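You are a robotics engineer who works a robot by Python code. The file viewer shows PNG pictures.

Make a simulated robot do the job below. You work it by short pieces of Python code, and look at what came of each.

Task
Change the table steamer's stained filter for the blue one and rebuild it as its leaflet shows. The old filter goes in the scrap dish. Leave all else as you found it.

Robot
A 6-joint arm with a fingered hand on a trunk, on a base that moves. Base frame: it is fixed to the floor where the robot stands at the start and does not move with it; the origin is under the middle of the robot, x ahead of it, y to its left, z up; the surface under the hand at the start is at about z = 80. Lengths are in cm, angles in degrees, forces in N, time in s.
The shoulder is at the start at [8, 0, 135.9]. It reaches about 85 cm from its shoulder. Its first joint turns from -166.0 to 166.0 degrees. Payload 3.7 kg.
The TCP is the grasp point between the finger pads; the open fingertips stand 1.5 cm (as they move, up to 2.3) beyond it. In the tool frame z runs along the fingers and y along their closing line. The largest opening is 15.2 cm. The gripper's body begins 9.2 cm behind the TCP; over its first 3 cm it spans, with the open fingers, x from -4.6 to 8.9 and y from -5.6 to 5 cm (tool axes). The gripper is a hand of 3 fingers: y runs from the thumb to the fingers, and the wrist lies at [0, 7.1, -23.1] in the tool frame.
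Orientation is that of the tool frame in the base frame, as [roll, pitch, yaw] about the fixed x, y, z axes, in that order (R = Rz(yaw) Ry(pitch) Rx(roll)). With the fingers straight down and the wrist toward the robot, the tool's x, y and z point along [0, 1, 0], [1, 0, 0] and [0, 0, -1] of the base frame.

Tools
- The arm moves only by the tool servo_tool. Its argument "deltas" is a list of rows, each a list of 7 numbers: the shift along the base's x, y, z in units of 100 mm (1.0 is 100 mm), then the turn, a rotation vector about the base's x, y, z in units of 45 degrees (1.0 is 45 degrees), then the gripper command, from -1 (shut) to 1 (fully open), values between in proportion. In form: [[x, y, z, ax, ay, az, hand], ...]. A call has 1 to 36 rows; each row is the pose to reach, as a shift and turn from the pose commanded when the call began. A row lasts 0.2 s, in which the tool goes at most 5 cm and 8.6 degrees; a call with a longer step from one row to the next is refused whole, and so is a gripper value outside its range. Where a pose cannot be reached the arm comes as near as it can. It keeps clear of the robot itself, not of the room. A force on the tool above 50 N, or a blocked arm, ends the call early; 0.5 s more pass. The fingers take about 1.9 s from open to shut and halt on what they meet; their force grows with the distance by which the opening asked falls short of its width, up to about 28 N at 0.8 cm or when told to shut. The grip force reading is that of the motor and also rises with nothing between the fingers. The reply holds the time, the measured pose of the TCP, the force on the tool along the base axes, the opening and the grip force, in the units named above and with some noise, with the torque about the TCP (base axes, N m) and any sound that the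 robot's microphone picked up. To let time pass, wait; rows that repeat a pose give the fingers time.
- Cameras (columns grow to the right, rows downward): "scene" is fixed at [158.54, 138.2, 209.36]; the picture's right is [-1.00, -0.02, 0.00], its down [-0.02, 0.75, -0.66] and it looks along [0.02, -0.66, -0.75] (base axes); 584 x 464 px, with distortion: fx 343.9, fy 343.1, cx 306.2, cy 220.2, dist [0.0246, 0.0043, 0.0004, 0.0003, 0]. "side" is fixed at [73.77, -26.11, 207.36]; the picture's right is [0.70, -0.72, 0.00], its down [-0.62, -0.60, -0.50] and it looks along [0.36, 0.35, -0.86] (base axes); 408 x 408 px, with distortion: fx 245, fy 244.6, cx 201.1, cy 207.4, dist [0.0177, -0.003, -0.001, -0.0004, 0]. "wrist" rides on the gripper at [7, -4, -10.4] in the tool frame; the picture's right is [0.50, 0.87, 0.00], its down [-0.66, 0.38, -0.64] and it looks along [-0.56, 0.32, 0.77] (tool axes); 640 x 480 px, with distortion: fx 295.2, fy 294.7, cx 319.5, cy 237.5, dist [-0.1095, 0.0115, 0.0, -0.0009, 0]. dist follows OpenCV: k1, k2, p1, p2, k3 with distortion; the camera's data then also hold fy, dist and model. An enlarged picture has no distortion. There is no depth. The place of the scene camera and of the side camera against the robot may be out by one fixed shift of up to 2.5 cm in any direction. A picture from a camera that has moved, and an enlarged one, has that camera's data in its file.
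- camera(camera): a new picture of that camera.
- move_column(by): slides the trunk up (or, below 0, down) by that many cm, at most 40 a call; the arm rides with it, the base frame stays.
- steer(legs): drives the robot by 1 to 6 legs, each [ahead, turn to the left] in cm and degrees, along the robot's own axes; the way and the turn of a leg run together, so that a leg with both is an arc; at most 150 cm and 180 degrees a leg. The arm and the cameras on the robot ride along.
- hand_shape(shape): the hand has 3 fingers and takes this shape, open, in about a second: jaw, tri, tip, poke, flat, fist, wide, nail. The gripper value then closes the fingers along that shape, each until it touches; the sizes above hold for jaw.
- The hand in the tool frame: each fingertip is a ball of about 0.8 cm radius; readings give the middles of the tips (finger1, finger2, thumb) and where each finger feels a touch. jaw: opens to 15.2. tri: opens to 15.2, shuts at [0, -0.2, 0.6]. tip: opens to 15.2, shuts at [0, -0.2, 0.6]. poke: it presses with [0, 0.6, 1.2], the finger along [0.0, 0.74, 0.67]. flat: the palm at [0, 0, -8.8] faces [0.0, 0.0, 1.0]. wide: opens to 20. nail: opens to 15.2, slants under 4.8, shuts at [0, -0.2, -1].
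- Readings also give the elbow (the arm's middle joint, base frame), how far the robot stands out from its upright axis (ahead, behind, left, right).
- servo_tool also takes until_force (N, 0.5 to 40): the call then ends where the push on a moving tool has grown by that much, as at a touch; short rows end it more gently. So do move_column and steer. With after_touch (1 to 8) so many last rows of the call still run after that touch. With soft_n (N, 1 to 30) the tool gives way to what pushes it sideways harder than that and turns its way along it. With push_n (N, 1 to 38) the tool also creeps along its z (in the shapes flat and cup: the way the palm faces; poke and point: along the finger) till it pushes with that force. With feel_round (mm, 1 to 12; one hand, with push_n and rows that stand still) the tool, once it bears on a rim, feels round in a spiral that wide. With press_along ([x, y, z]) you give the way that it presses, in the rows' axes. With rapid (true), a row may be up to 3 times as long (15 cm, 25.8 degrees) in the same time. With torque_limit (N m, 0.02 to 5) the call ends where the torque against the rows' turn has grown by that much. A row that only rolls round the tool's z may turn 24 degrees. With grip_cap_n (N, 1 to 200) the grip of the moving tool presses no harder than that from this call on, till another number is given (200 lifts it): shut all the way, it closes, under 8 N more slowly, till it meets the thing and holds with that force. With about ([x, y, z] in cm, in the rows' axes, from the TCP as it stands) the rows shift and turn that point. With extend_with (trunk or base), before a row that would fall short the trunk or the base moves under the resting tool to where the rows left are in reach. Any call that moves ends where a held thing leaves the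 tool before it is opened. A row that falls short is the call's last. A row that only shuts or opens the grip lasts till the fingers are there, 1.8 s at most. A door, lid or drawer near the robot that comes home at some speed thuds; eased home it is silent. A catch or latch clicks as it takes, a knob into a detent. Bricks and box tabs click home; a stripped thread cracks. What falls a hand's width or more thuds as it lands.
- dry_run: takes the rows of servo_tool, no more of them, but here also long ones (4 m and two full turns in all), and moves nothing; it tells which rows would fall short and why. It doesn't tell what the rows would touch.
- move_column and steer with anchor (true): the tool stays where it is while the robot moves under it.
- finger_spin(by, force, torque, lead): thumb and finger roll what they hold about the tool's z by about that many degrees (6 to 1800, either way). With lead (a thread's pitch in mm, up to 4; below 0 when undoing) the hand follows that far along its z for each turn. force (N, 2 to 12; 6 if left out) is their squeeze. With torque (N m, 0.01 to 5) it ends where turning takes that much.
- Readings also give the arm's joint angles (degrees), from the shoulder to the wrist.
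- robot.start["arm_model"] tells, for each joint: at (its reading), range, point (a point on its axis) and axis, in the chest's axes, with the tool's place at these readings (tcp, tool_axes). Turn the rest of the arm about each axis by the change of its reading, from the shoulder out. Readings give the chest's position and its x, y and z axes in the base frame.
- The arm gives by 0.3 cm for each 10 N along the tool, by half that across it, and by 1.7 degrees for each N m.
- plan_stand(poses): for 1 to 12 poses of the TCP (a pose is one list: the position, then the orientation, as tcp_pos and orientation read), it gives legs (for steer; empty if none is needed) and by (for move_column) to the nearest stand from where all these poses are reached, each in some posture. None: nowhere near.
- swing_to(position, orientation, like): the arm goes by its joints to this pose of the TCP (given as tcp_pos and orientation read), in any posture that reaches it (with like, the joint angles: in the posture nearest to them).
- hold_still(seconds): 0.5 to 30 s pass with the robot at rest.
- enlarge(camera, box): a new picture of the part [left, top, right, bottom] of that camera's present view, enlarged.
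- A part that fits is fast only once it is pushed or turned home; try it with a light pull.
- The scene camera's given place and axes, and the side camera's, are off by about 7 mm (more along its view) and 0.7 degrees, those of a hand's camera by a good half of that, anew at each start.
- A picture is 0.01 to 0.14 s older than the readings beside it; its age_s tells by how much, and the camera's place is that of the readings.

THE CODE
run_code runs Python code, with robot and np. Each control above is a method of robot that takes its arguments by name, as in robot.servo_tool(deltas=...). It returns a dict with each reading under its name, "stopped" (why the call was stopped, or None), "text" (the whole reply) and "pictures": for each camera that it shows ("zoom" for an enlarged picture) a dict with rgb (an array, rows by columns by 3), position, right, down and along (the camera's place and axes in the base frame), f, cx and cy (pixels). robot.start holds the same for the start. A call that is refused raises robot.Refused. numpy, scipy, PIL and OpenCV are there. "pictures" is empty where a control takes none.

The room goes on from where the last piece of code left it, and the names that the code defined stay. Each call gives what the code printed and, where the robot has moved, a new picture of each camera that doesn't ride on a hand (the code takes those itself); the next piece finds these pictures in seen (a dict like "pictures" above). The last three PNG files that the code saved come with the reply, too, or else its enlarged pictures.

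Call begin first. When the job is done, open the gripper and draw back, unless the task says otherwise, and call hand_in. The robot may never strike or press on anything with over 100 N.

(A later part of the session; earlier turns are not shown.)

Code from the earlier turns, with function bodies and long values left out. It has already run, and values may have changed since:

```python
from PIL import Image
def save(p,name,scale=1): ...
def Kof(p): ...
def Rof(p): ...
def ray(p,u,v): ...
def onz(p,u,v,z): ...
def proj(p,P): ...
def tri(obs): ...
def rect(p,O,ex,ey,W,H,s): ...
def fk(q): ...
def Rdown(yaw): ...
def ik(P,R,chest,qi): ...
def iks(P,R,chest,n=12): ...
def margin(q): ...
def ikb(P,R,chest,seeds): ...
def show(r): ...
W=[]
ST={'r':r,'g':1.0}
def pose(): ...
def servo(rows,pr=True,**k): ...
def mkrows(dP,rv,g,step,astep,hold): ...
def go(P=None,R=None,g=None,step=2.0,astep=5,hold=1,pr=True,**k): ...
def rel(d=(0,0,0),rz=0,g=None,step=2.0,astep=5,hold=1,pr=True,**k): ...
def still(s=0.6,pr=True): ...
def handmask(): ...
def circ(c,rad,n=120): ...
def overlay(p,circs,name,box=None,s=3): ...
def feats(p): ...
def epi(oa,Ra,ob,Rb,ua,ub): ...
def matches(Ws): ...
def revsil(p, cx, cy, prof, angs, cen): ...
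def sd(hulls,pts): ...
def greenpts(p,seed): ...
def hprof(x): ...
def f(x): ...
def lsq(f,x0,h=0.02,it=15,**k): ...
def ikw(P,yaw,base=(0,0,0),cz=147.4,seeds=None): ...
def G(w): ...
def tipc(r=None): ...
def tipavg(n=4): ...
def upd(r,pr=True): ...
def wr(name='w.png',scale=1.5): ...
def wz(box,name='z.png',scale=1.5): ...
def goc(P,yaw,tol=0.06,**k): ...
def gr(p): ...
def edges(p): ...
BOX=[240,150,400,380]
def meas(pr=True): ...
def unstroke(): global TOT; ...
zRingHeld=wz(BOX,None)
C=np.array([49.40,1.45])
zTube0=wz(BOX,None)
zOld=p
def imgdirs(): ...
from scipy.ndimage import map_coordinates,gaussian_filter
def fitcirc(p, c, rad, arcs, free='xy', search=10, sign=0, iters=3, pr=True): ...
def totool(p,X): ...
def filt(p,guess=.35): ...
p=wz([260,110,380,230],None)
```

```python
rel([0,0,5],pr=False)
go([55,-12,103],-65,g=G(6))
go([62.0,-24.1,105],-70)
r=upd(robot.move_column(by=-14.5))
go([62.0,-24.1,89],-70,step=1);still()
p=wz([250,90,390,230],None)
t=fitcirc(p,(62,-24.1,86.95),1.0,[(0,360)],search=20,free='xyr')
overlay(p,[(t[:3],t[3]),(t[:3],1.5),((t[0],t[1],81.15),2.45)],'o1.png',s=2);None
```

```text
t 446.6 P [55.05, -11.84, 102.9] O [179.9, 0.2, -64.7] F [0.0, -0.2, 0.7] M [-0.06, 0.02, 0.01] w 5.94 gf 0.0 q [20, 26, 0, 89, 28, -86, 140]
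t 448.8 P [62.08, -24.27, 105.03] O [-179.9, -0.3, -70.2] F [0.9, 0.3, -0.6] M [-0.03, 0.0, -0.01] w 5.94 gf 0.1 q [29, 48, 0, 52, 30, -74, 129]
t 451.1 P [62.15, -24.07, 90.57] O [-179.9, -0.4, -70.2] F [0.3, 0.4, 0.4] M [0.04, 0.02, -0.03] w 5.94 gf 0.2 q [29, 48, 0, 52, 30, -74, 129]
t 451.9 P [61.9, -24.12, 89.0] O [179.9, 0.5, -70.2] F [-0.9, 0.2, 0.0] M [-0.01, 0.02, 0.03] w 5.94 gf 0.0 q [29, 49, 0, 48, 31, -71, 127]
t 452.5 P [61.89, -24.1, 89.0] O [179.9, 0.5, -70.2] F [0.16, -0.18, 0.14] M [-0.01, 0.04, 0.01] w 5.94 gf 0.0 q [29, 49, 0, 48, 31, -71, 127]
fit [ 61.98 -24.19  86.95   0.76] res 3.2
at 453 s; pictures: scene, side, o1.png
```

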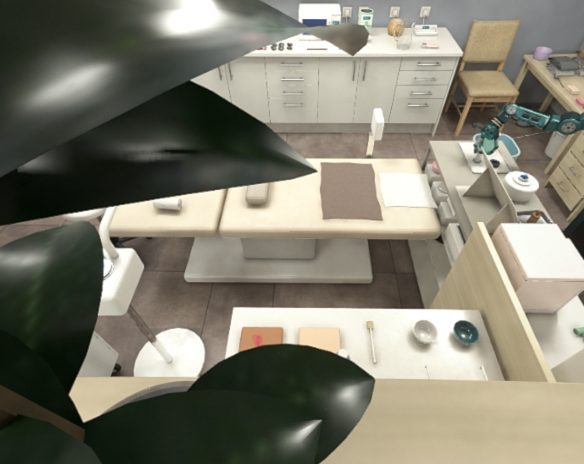

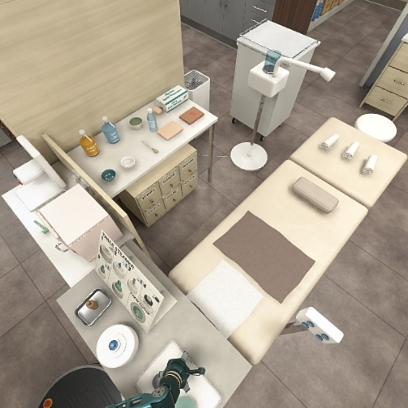

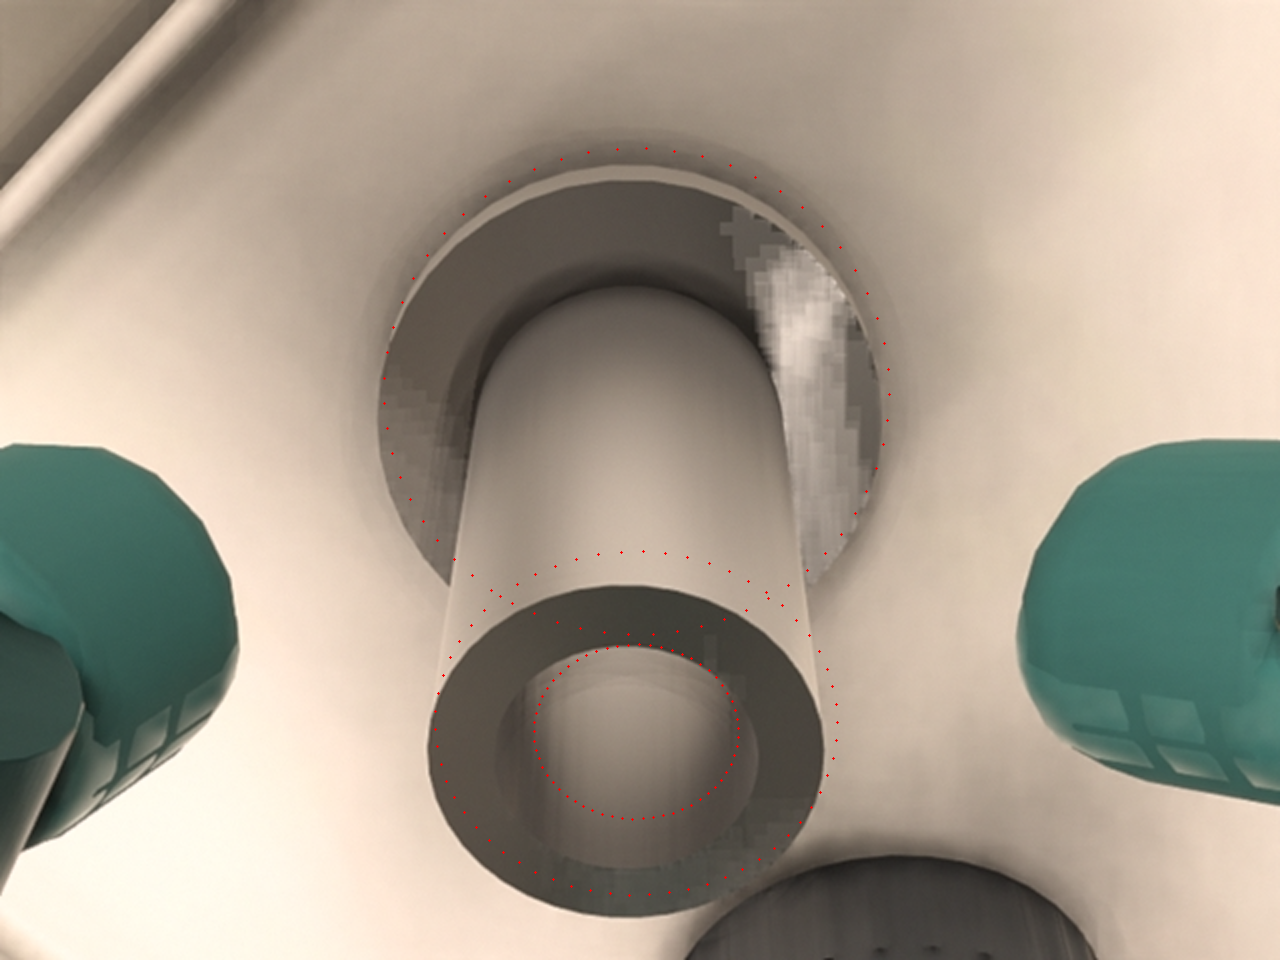

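```python
t=fitcirc(p,(61.9,-23.95,86.95),1.5,[(0,360)],search=14,free='xyr',sign=1)
go([t[0],t[1],85.1],-70,step=.5,until_force=3,g=G(4.5))
rel(g=-1,grip_cap_n=5,hold=2);o=tipavg(3)
zT=wz(BOX,None);Image.fromarray(np.hstack([zTube0['rgb'],zT['rgb']])).save('cmp.png')
```

```text
fit [ 61.84 -23.98  86.95   1.49] res 0.23
t 454.5 P [61.81, -24.09, 85.09] O [-179.9, -0.2, -70.1] F [0.0, 0.3, 0.3] M [-0.01, -0.02, 0.03] w 4.44 gf 0.0 q [29, 48, 0, 40, 33, -63, 122]
t 456.1 P [61.81, -24.1, 85.1] O [-179.9, -0.3, -70.1] F [0.16, -0.23, 0.3] M [-0.01, -0.03, -0.05] w 2.45 gf 3.7 q [29, 48, 0, 40, 33, -63, 122]
tipc tool [ 0.05 -0.09] rad 2.1 world [ 61.92 -24.12  85.09] F [0.1  0.04 0.02]
at 458 s; pictures: scene, side, cmp.png
```

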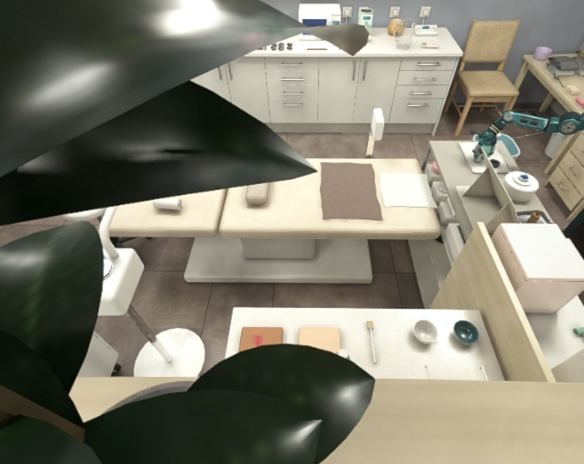

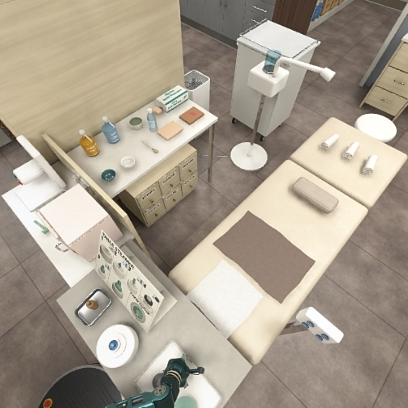

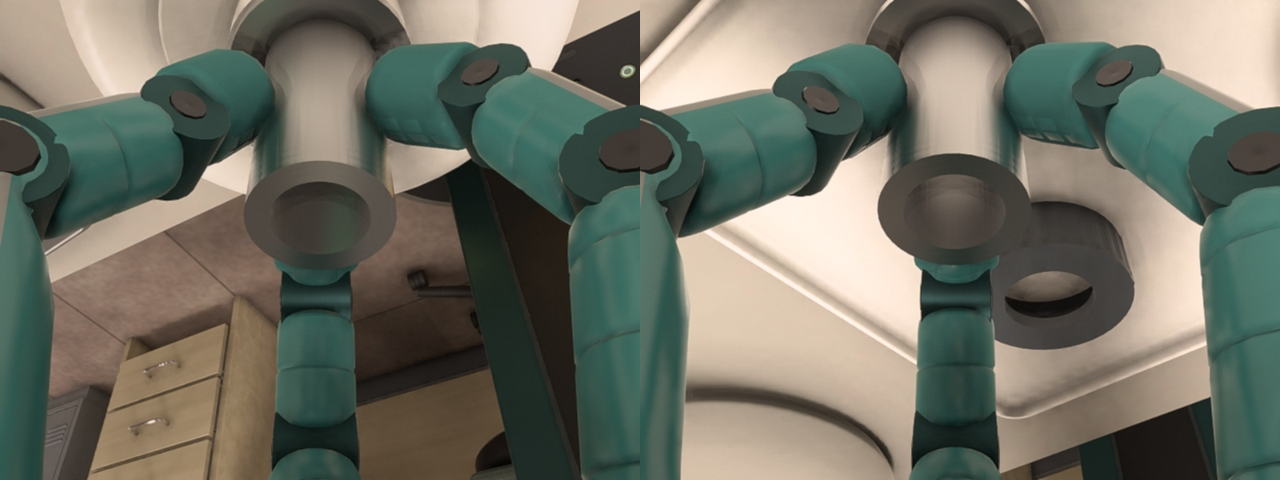

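```python
rel(g=-1,grip_cap_n=12,hold=3,pr=False)
rel([0,0,3],step=.6,until_force=4,pr=False)
r=upd(robot.move_column(by=15))
go([55,-12,103],-65,step=1.5)
go([*C,101],-60,step=1.5)
go([*C,98.5],-60,step=.5,until_force=3);still()
p=wz([250,80,390,260],None);P,R=pose()
n2=fitcirc(p,(*C,88.9),4.6,[(-100,100)],search=12,free='xy')
n=fitcirc(p,(*n2[:2],90.5),2.5,[(-70,70)],search=5,free='xy')
fl=fitcirc(p,(P[0],P[1],P[2]-3.95),2.45,[(-50,50)],search=12,free='xy',sign=1)
tt=fitcirc(p,(P[0],P[1],P[2]+1.85),1.5,[(-70,70)],search=12,free='xy',sign=1)
overlay(p,[(x[:3],x[3]) for x in (n,n2,fl,tt)],'o1.png',s=2);None
```

```text
t 462.4 P [62.0, -24.06, 103.08] O [-180.0, -0.2, -70.1] F [0.1, -0.4, -0.8] M [-0.02, 0.01, 0.0] w 2.47 gf 12.0 q [29, 48, 0, 49, 31, -70, 127]
t 465.1 P [54.93, -12.04, 103.13] O [-179.8, 0.2, -65.0] F [-0.7, -0.2, -0.8] M [0.0, 0.01, 0.0] w 2.47 gf 11.5 q [20, 26, 0, 90, 28, -86, 140]
t 467.8 P [49.24, 1.47, 100.76] O [-180.0, -0.1, -59.9] F [0.0, -0.1, -3.1] M [0.06, -0.03, -0.01] w 2.47 gf 11.5 q [3, 12, 0, 107, 21, -84, 151]
t 469.5 P [49.58, 1.55, 98.56] O [-180.0, -0.1, -59.9] F [-0.4, 0.4, -1.5] M [0.0, 0.03, -0.01] w 2.47 gf 12.0 q [3, 11, 0, 103, 21, -80, 149]
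t 470.1 P [49.58, 1.55, 98.56] O [-180.0, -0.1, -59.9] F [-0.2, -0.15, -1.12] M [0.03, 0.01, 0.03] w 2.47 gf 12.1 q [3, 11, 0, 103, 21, -80, 149]
fit [49.38  1.44 88.9   4.6 ] res 0.72
fit [49.33  1.42 90.5   2.5 ] res 0.7
fit [49.42  1.58 94.61  2.45] res 0.14
fit [ 49.53   1.56 100.41   1.5 ] res 0.28
at 470 s; pictures: scene, side, o1.png
```

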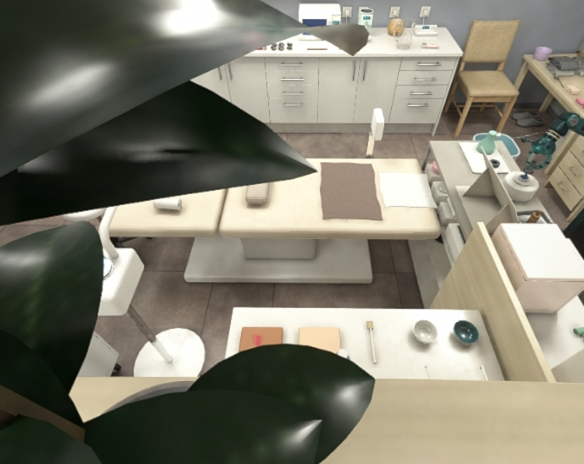

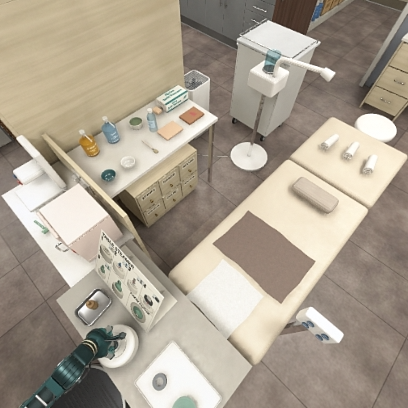

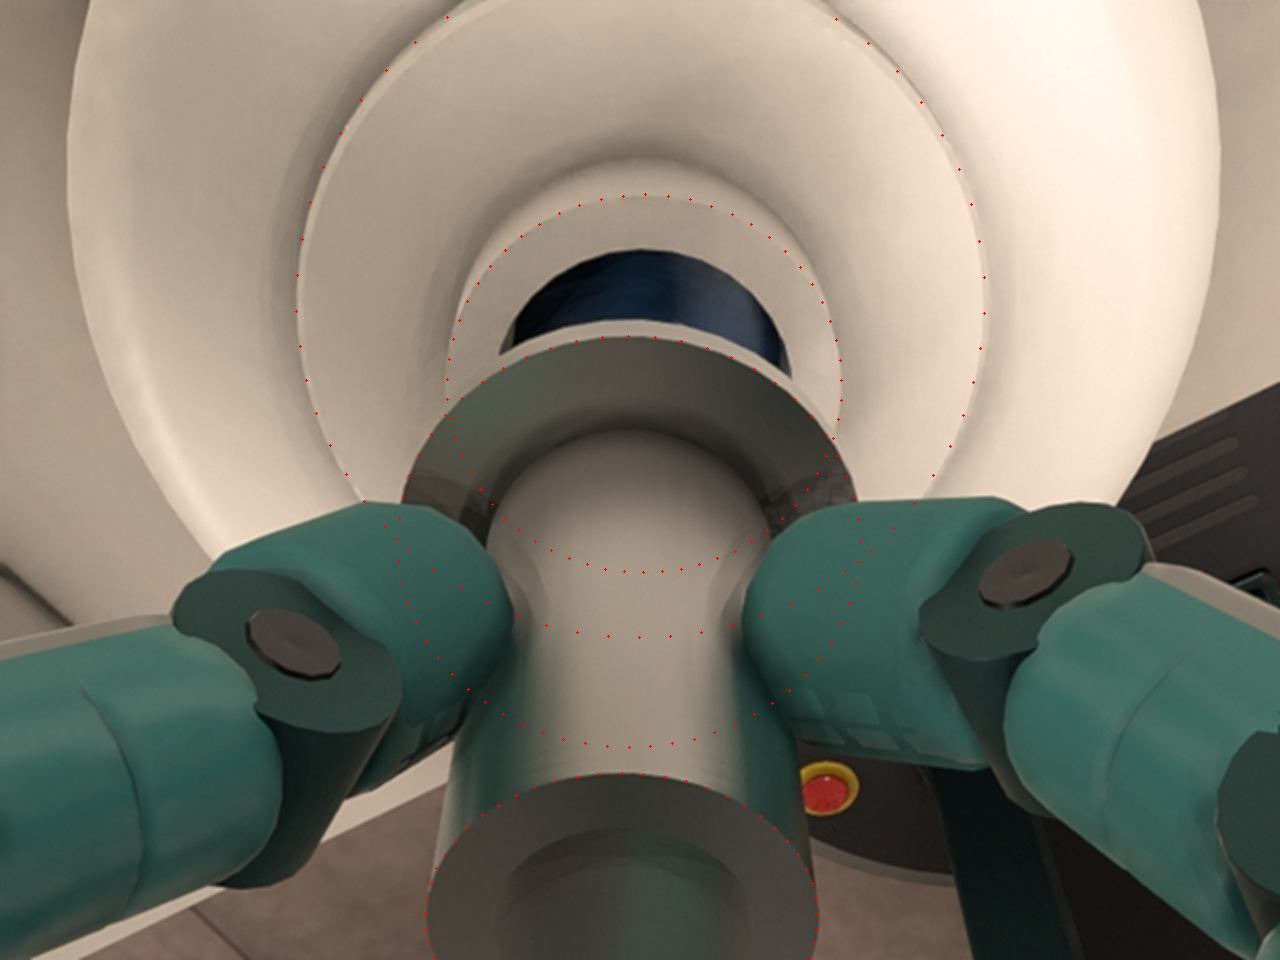

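```python
rel([-0.06,-0.15,0],hold=2,pr=False)
rel([0,0,-2.7],step=.25,until_force=3);still()
p=wz([250,80,390,260],None);P,R=pose()
n2=fitcirc(p,(*C,88.9),4.6,[(-100,100)],search=12,free='xy')
n=fitcirc(p,(*n2[:2],90.5),2.5,[(-60,60)],search=4,free='xy')
fl=fitcirc(p,(P[0]-.1,P[1],P[2]-3.95),2.45,[(-50,50)],search=6,free='xy',sign=1)
overlay(p,[(x[:3],x[3]) for x in (n,n2,fl)],'o1.png',s=2);None
```

```text
t 474.1 P [49.45, 1.28, 95.92] O [-180.0, -0.1, -59.9] F [-0.9, -0.7, -0.1] M [-0.03, 0.0, -0.01] w 2.46 gf 12.5 q [4, 10, 0, 98, 22, -74, 147]
t 474.7 P [49.45, 1.28, 95.93] O [-180.0, -0.1, -59.9] F [-0.1, 0.02, -1.07] M [-0.01, 0.01, -0.01] w 2.46 gf 11.9 q [4, 10, 0, 98, 22, -74, 147]
fit [49.4  1.4 88.9  4.6] res 1.53
fit [49.33  1.43 90.5   2.5 ] res 0.2
fit [49.33  1.39 91.98  2.45] res 0.22
at 475 s; pictures: scene, side, o1.png
```

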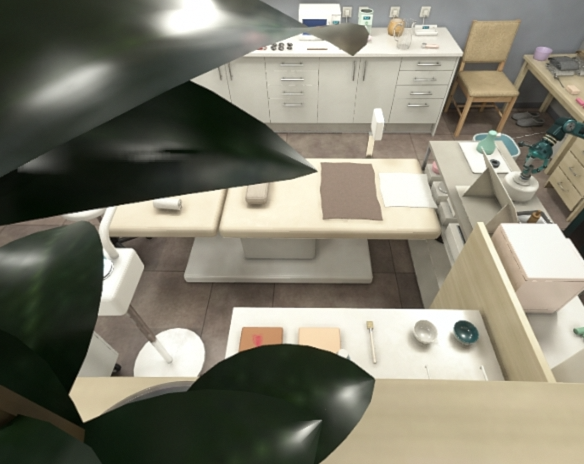

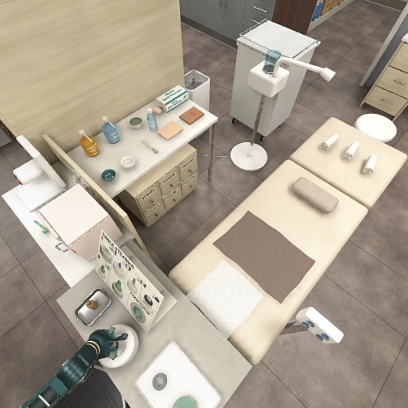

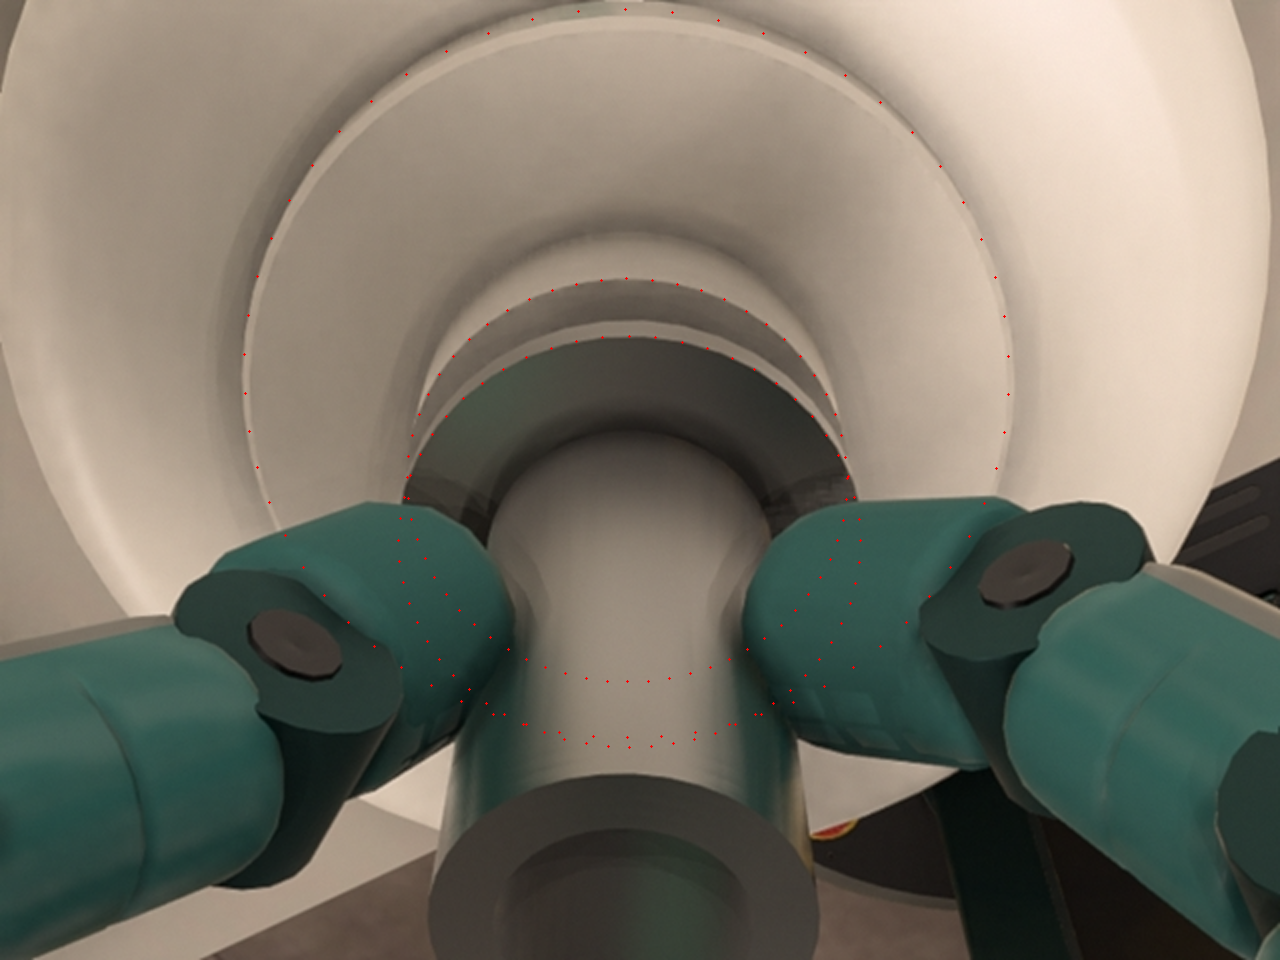

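```python
rel([0,0.02,-1.7],step=.1,until_force=4);still()
p=wz([250,80,390,260],'z1.png',2)
```

```text
t 478.5 P [49.39, 1.41, 94.79] O [-180.0, -0.1, -59.9] F [-0.1, -1.0, 1.5] M [-0.03, -0.04, 0.01] w 2.46 gf 11.6 q [4, 10, 0, 96, 22, -72, 146]
   | stopped in row 16: the force on the tool changed by as much as was asked; the commanded pose now lies on the row's line, as far along as the tool got
t 479.1 P [49.39, 1.4, 94.79] O [-180.0, -0.1, -59.9] F [0.11, -0.17, 1.18] M [-0.01, -0.02, 0.02] w 2.45 gf 11.9 q [4, 10, 0, 96, 22, -72, 146]
at 479 s; pictures: scene, side, z1.png
```

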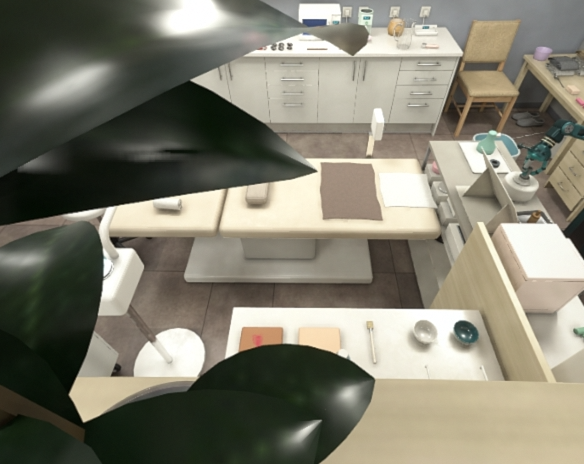

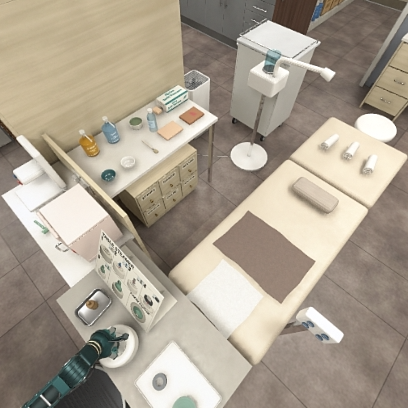

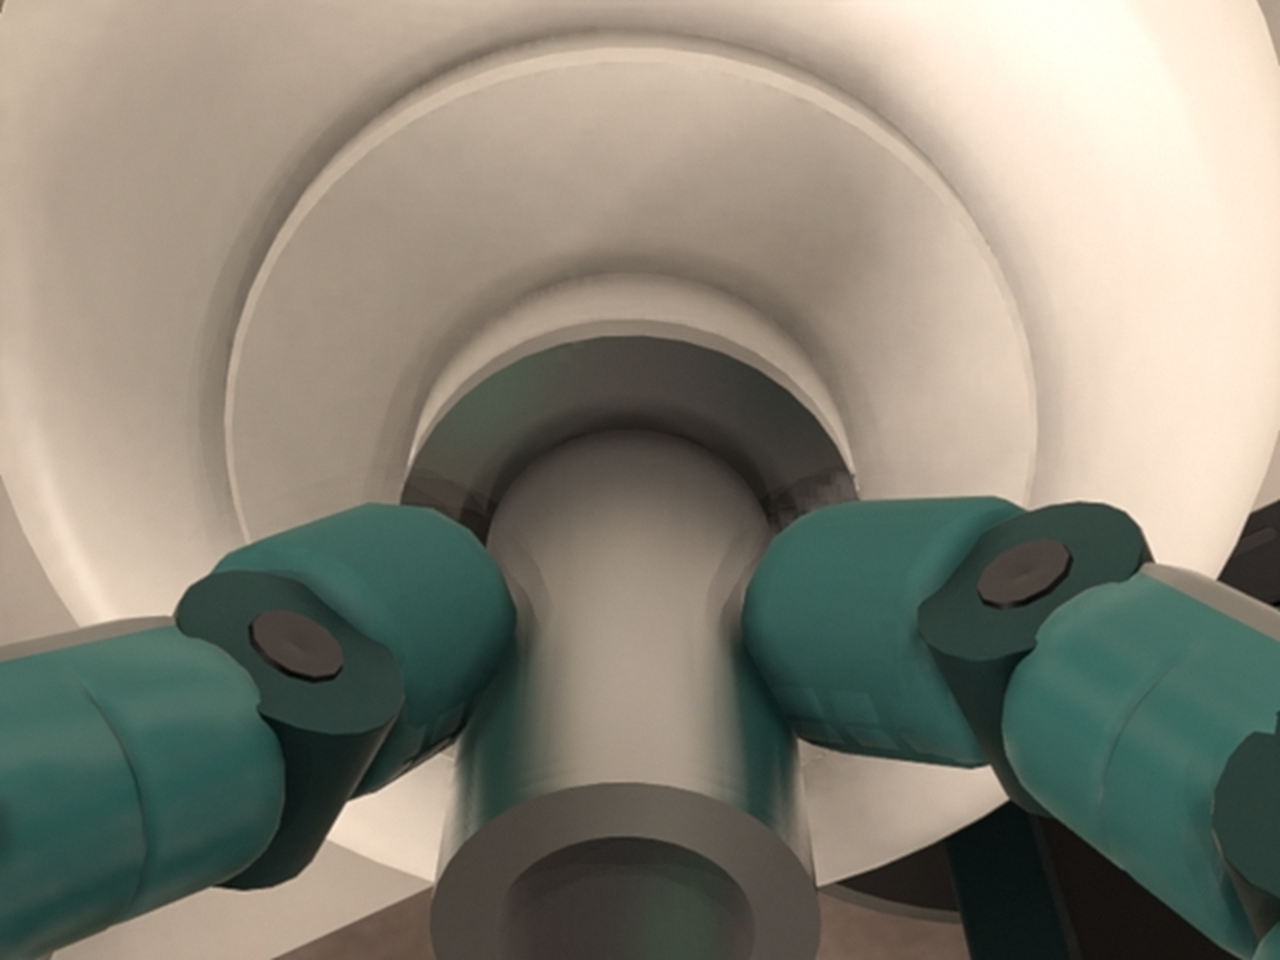

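```python
rel(g=G(3.3),hold=2,pr=False);rel(g=G(6),hold=3,pr=False)
rel([0,0,6.2],step=1,hold=3);p=wz([250,60,390,200],'z1.png');zTubeBack=p
t=fitcirc(p,(*C,96.6),1.5,[(-80,80),(100,260)],search=12,free='xyr',sign=1)
go([52,-12,102],-58,g=G(7.4))
go([53.4,-21.08,98],-55)
r=upd(robot.move_column(by=-12))
go([53.4,-21.08,84.5],-55,step=1);still()
p=wz([240,90,400,250],None)
t=fitcirc(p,(53.4,-21.08,82.3),2.9,[(110,250)],search=14,free='xy',sign=1)
t2=fitcirc(p,t[:3],1.6,[(-60,60)],search=10,free='xy')
overlay(p,[(x[:3],x[3]) for x in (t,t2)],'o1.png',s=2);None
```

```text
t 483.9 P [49.4, 1.42, 100.99] O [-180.0, -0.1, -59.9] F [-0.23, -0.41, 0.37] M [0.04, -0.01, -0.03] w 5.88 gf 0.1 q [4, 12, 0, 106, 21, -84, 151]
fit [49.42  1.5  96.6   1.49] res 0.18
t 485.8 P [52.06, -12.01, 101.92] O [179.9, -0.2, -57.9] F [0.8, 0.1, 0.3] M [0.02, 0.0, -0.01] w 7.34 gf 0.1 q [22, 22, 0, 94, 32, -90, 133]
t 487.5 P [53.3, -21.28, 98.03] O [179.8, 0.2, -55.1] F [0.0, -1.2, 0.1] M [0.0, -0.01, 0.02] w 7.34 gf 0.0 q [32, 31, 0, 70, 36, -84, 114]
t 489.4 P [53.34, -21.12, 85.97] O [179.8, 0.2, -55.2] F [0.4, 0.0, 0.5] M [-0.01, 0.03, -0.02] w 7.34 gf 0.1 q [32, 31, 0, 70, 36, -84, 114]
t 490.2 P [53.42, -21.03, 84.51] O [-179.9, 0.1, -54.6] F [-0.6, -0.1, -0.7] M [0.02, 0.0, -0.02] w 7.34 gf 0.1 q [32, 31, 0, 67, 37, -82, 112]
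t 490.8 P [53.41, -21.04, 84.52] O [-179.9, 0.0, -54.6] F [-0.48, 0.0, -0.15] M [0.02, -0.06, -0.01] w 7.34 gf 0.1 q [32, 31, 0, 67, 37, -82, 112]
fit [ 53.15 -20.93  82.3    2.9 ] res 0.2
fit [ 53.08 -20.89  82.3    1.6 ] res 2.26
at 491 s; pictures: scene, side, z1.png, o1.png
```

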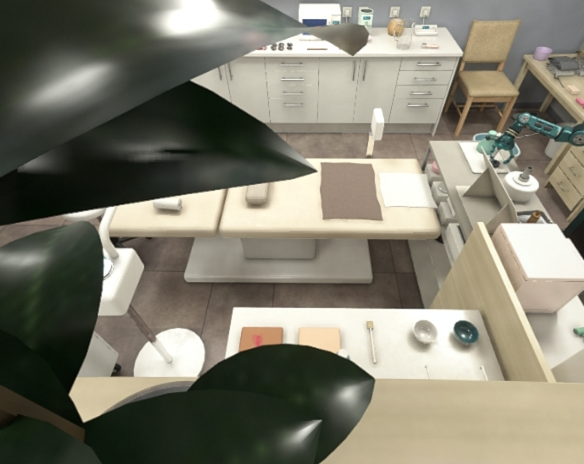

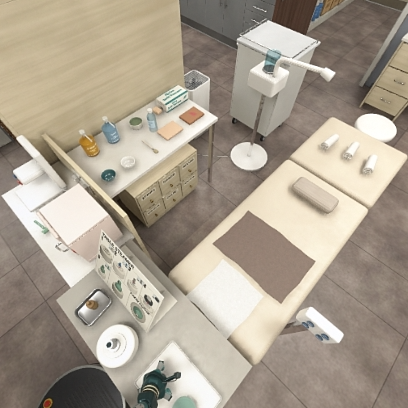

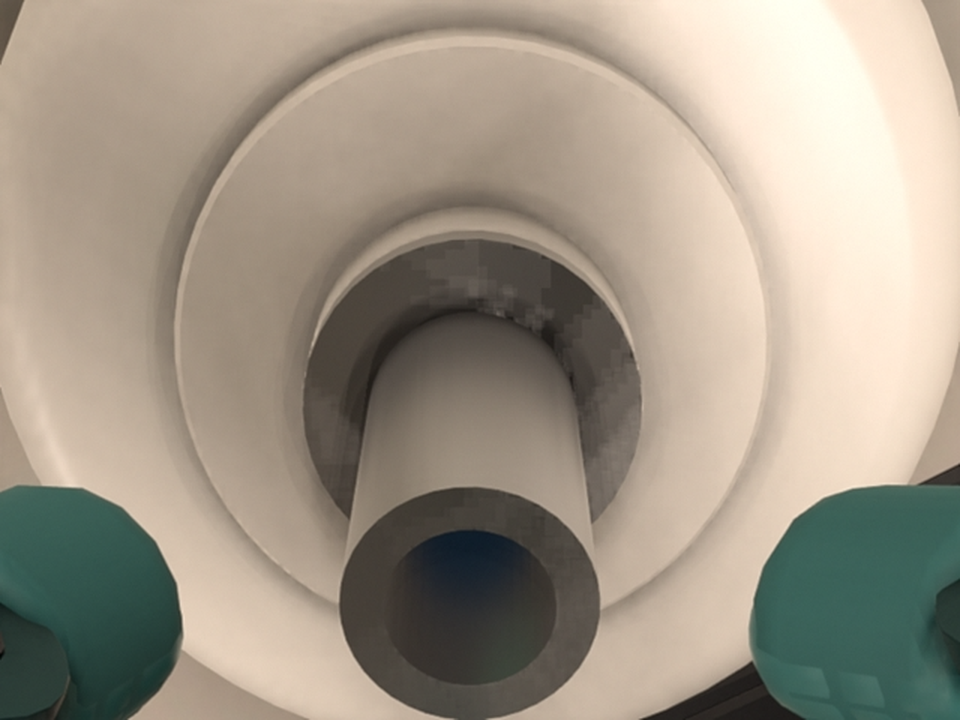

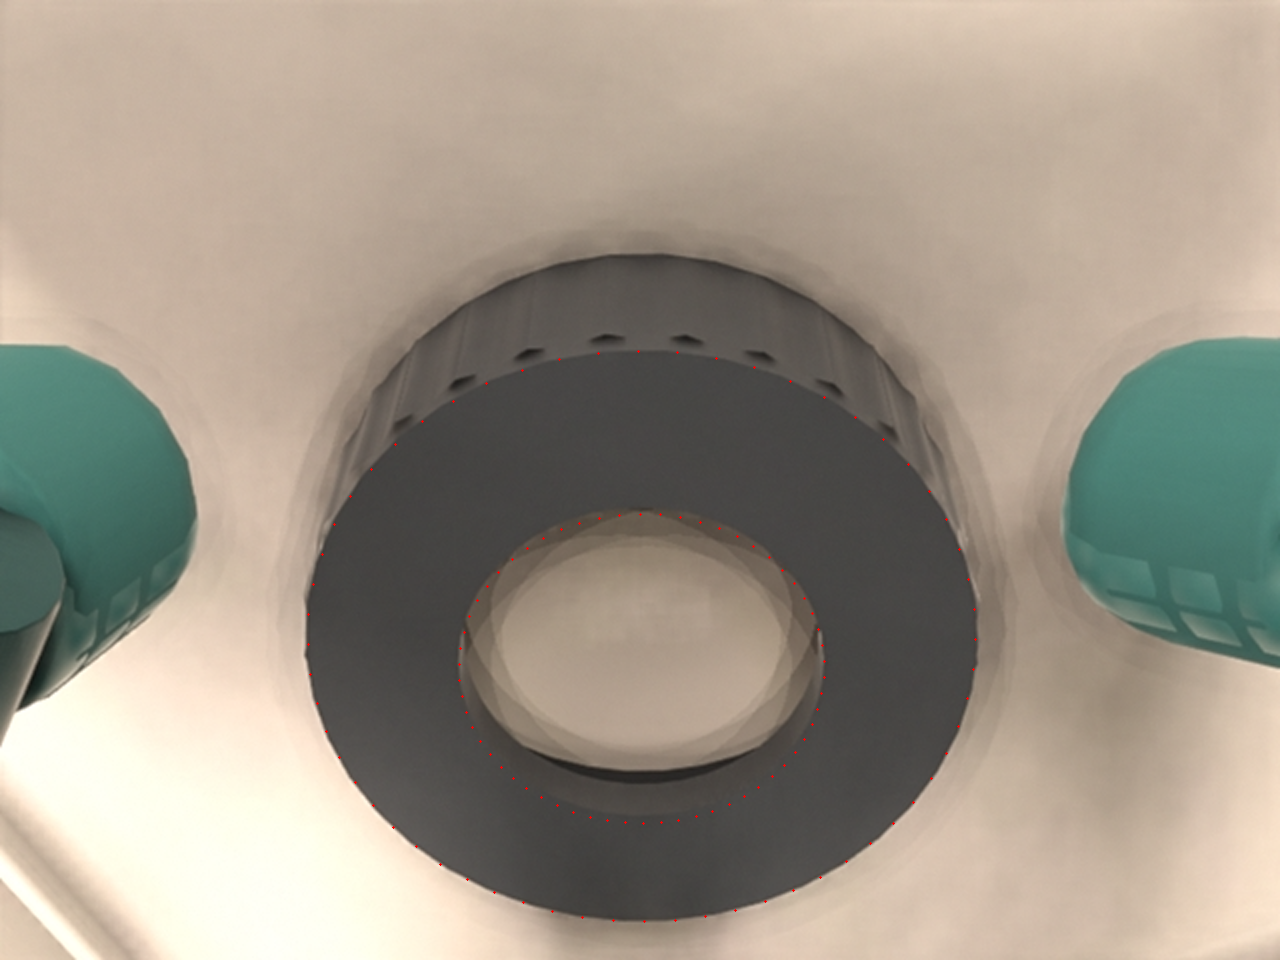

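```python
go([53.22,-20.98,82.05],-55,step=.3,until_force=3)
rel(g=-1,grip_cap_n=5,hold=2);o=tipavg(3)
rel(g=-1,grip_cap_n=14,hold=3)
rel([0,0,2],step=.5,until_force=4)
zR=wz(BOX,None);Image.fromarray(np.hstack([zRingHeld['rgb'],zR['rgb']])).save('cmp.png')
```

```text
t 493.1 P [53.28, -20.91, 82.01] O [-179.9, 0.0, -55.1] F [0.2, 0.3, -0.6] M [-0.03, 0.01, 0.02] w 7.34 gf 0.1 q [32, 30, 0, 62, 38, -77, 109]
t 494.5 P [53.29, -20.95, 82.01] O [-179.9, 0.0, -55.1] F [0.18, 0.08, 0.12] M [0.01, 0.0, -0.04] w 5.23 gf 5.1 q [32, 30, 0, 62, 38, -77, 109]
tipc tool [-0.02  0.05] rad 3.48 world [ 53.23 -20.96  82.01] F [-0.01 -0.14  0.22]
t 496.9 P [53.28, -20.96, 82.01] O [-179.9, 0.0, -55.1] F [-0.02, -0.2, -0.22] M [0.04, 0.02, 0.0] w 5.26 gf 13.7 q [32, 30, 0, 62, 38, -77, 109]
t 498.1 P [53.17, -21.1, 83.92] O [-179.9, 0.0, -55.2] F [0.0, -0.2, -0.1] M [0.0, 0.01, 0.0] w 5.26 gf 14.2 q [33, 30, 0, 66, 37, -81, 112]
at 498 s; pictures: scene, side, cmp.png
```

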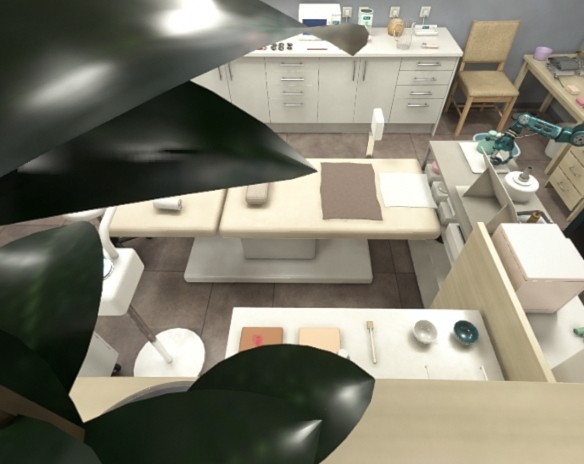

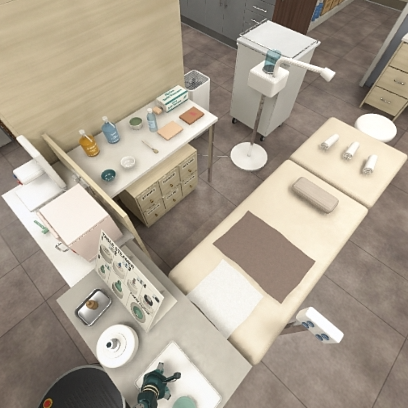

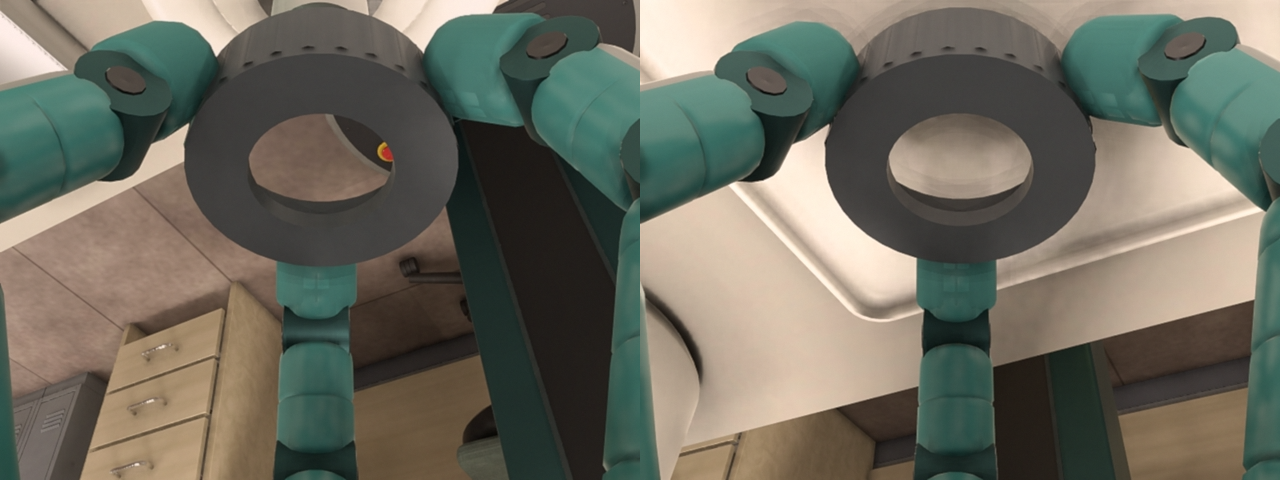

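```python
r=upd(robot.move_column(by=12.3))
go([53,-18,102],-50,step=1.5)
C=np.array([49.42,1.45])
go([*C,101.5],-30,step=1.5)
go([*C,99],-30,step=.5,until_force=3)
go([*C,97.3],-30,step=.2,until_force=2.5);still()
p=wz([255,130,385,290],None);P,R=pose()
rg=fitcirc(p,(P[0],P[1],P[2]+.3),2.9,[(100,150),(210,260)],search=14,free='xy',sign=1)
n2=None
overlay(p,[(rg[:3],2.9),(rg[:3],1.57),((*C,96.6),1.49),((*C,96.6),1.0)],'o1.png',s=2);save(p,'z1.png',2)
```

```text
t 500.2 P [53.19, -21.07, 96.41] O [-179.9, 0.0, -55.1] F [0.3, -0.2, -0.2] M [-0.01, -0.03, 0.02] w 5.26 gf 14.2 q [33, 30, 0, 67, 37, -82, 112]
t 501.9 P [53.09, -17.99, 101.8] O [179.9, -0.2, -50.2] F [-0.5, -0.2, 1.1] M [-0.01, -0.01, 0.0] w 5.26 gf 14.4 q [30, 29, 0, 82, 37, -93, 118]
t 505.4 P [49.46, 1.52, 101.55] O [-179.8, 0.1, -30.1] F [-0.1, 0.7, 0.3] M [0.02, 0.01, -0.05] w 5.26 gf 13.8 q [7, 17, 0, 101, 37, -98, 125]
t 507.3 P [49.39, 1.4, 99.0] O [179.7, 0.0, -30.1] F [-0.1, 0.5, 0.0] M [0.0, 0.0, 0.02] w 5.26 gf 14.0 q [7, 15, 0, 97, 36, -94, 122]
t 509.8 P [49.2, 1.48, 97.49] O [179.7, -0.1, -30.1] F [0.5, -0.3, -0.2] M [-0.02, -0.03, 0.0] w 5.26 gf 14.0 q [7, 15, 0, 94, 36, -91, 120]
t 510.4 P [49.2, 1.48, 97.49] O [179.7, 0.0, -30.1] F [0.02, -0.4, -0.06] M [-0.03, 0.0, -0.03] w 5.26 gf 13.8 q [7, 15, 0, 94, 36, -91, 120]
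fit [49.    1.49 97.79  2.9 ] res 0.45
at 510 s; pictures: scene, side, o1.png, z1.png
```

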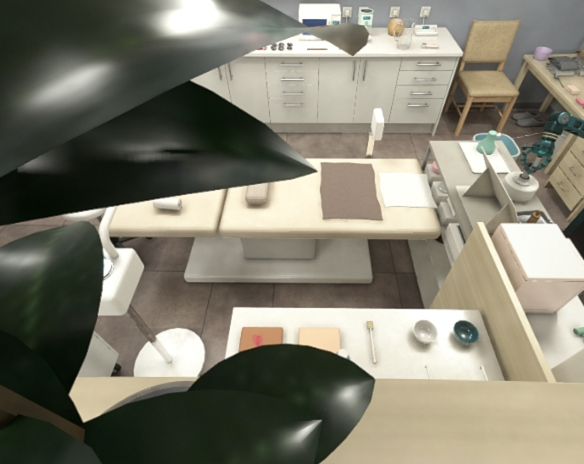

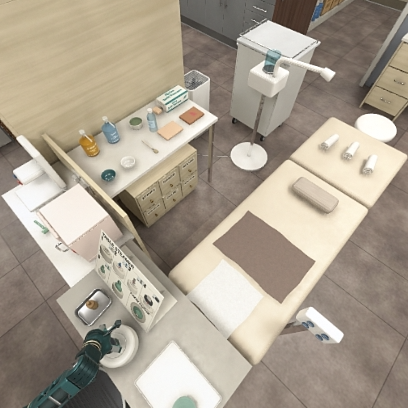

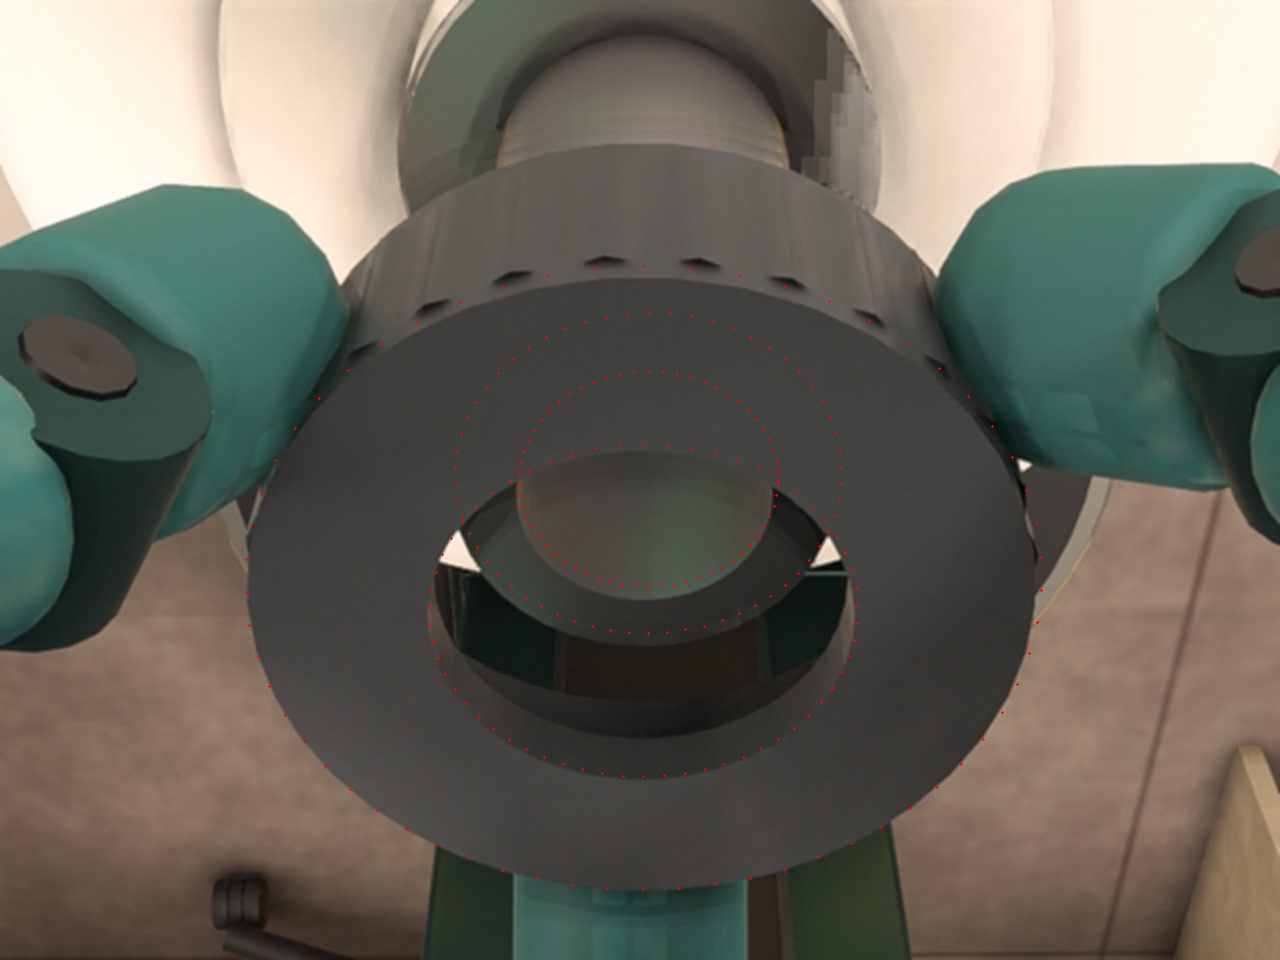

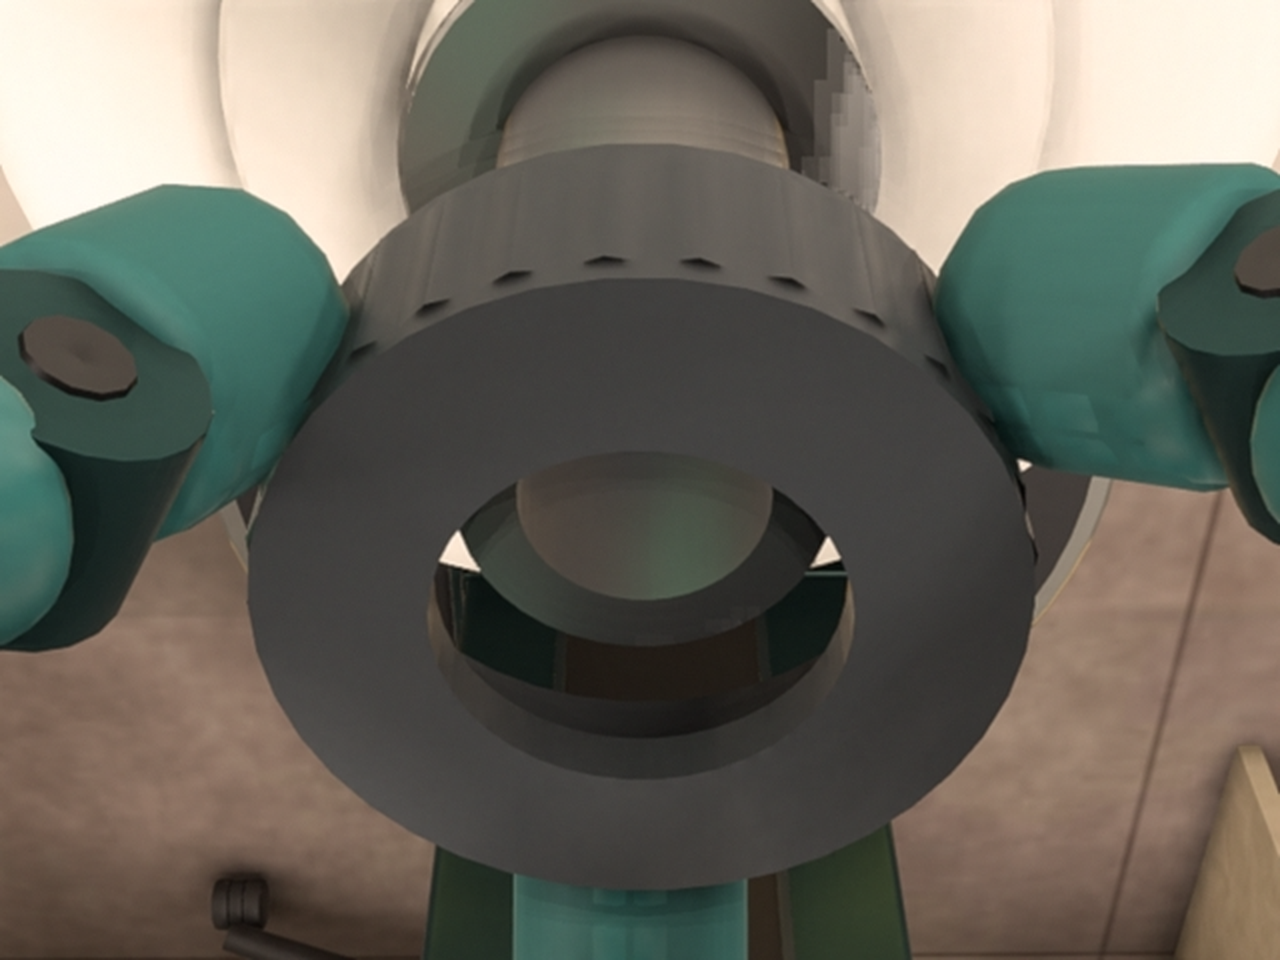

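```python
def fitmulti(p,c0,circs,search=8,pr=True):
    img=gaussian_filter(p['rgb'].astype(float),(1,1,0));x=np.array([c0[0],c0[1],0.])
    a0=np.arctan2(p['position'][1]-c0[1],p['position'][0]-c0[0])
    ang=[];rad=[];zz=[];sg=[]
    for r_,z_,arcs,s_ in circs:
        a=a0+np.radians(np.concatenate([np.arange(a,b,2.) for a,b in arcs]));ang+=list(a);rad+=[r_]*len(a);zz+=[z_]*len(a);sg+=[s_]*len(a)
    ang,rad,zz,sg=map(np.array,(ang,rad,zz,sg))
    def pts(x,dr=0): return proj(p,np.c_[x[0]+(rad+dr)*np.cos(ang),x[1]+(rad+dr)*np.sin(ang),zz+x[2]])
    for it in range(4):
        u=pts(x);n=pts(x,.05)-u;n/=np.linalg.norm(n,axis=1)[:,None]
        s=np.arange(-search,search+.01,.25);Q=u[:,None]+s[None,:,None]*n[:,None]
        V=np.stack([map_coordinates(img[...,k],[Q[...,1],Q[...,0]],order=1,mode='nearest') for k in range(3)],-1)
        D=np.gradient(V,axis=1);Gm=np.where(sg[:,None]==0,np.linalg.norm(D,axis=2),sg[:,None]*D.sum(2))
        E=u+s[Gm.argmax(1)][:,None]*n
        so=lsq(lambda y:np.sum((pts(y)-E)*n,1),x,h=.005,f_scale=.5);x=so.x;search=max(2.5,search*.6)
    if pr: print('axis',x.round(3),'res',np.median(np.abs(so.fun)).round(2),'tool@96.6',totool(p,[x[0],x[1],96.6+x[2]]).round(3))
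    return x
pn=wz([230,60,410,290],None)
x=fitmulti(pn,C,[(2.45,90.8,[(-70,70)],1),(1.49,96.6,[(125,235)],0),(0.99,96.6,[(110,250)],-1)])
overlay(pn,[((x[0],x[1],z_+x[2]),r_) for r_,z_ in [(2.45,90.8),(1.49,96.6),(.99,96.6),(4.6,88.9)]],'o1.png',s=2)
x=fitmulti(zTubeBack,C,[(2.45,90.8,[(-70,70)],1),(1.49,96.6,[(125,235)],0),(0.99,96.6,[(110,250)],0)])
for i,w in enumerate(W):
    P_,R_=w['pose']
    if abs(P_[2]-96.42)<.05 or abs(P_[2]-94.4)<.05 or abs(P_[2]-92.49)<.05:
        print(i,P_);x=fitmulti(w,C,[(8.15,86.3,[(-115,-60),(60,115)],0),(1.49,96.6,[(0,360)],0),(0.99,96.6,[(0,360)],0)],search=3)
# ring pose in hand from its full top edge
for q_ in (zRingHeld,zR):
    P_,R_=q_['pose'];x=fitcirc(q_,(*(P_[:2]+(R_@[-.13,.08,0])[:2]),P_[2]+.3),1.57,[(0,360)],search=6,free='xyz');print(totool(q_,x[:3]))
```

```text
axis [49.22  1.49 -0.06] res 0.24 tool@96.6 [0.2  0.02 0.85]
axis [49.38  1.52 -0.06] res 0.24 tool@96.6 [ 0.04 -0.05  4.39]
16 [49.44  1.43 92.49]
axis [49.27  1.24 -0.01] res 0.44 tool@96.6 [-0.06  0.09 -4.21]
17 [49.51  1.57 94.4 ]
axis [49.31  1.38  0.05] res 0.5 tool@96.6 [-0.03  0.08 -2.25]
18 [49.45  1.45 96.42]
axis [49.44  1.37  0.14] res 1.12 tool@96.6 [ 0.04  0.07 -0.2 ]
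fit [ 49.39   1.49 101.94   1.57] res 0.34
[-0.01  0.12 -0.49]
fit [ 52.93 -21.12  84.38   1.57] res 0.23
[-0.09  0.14 -0.33]
at 510 s; pictures: o1.png
```

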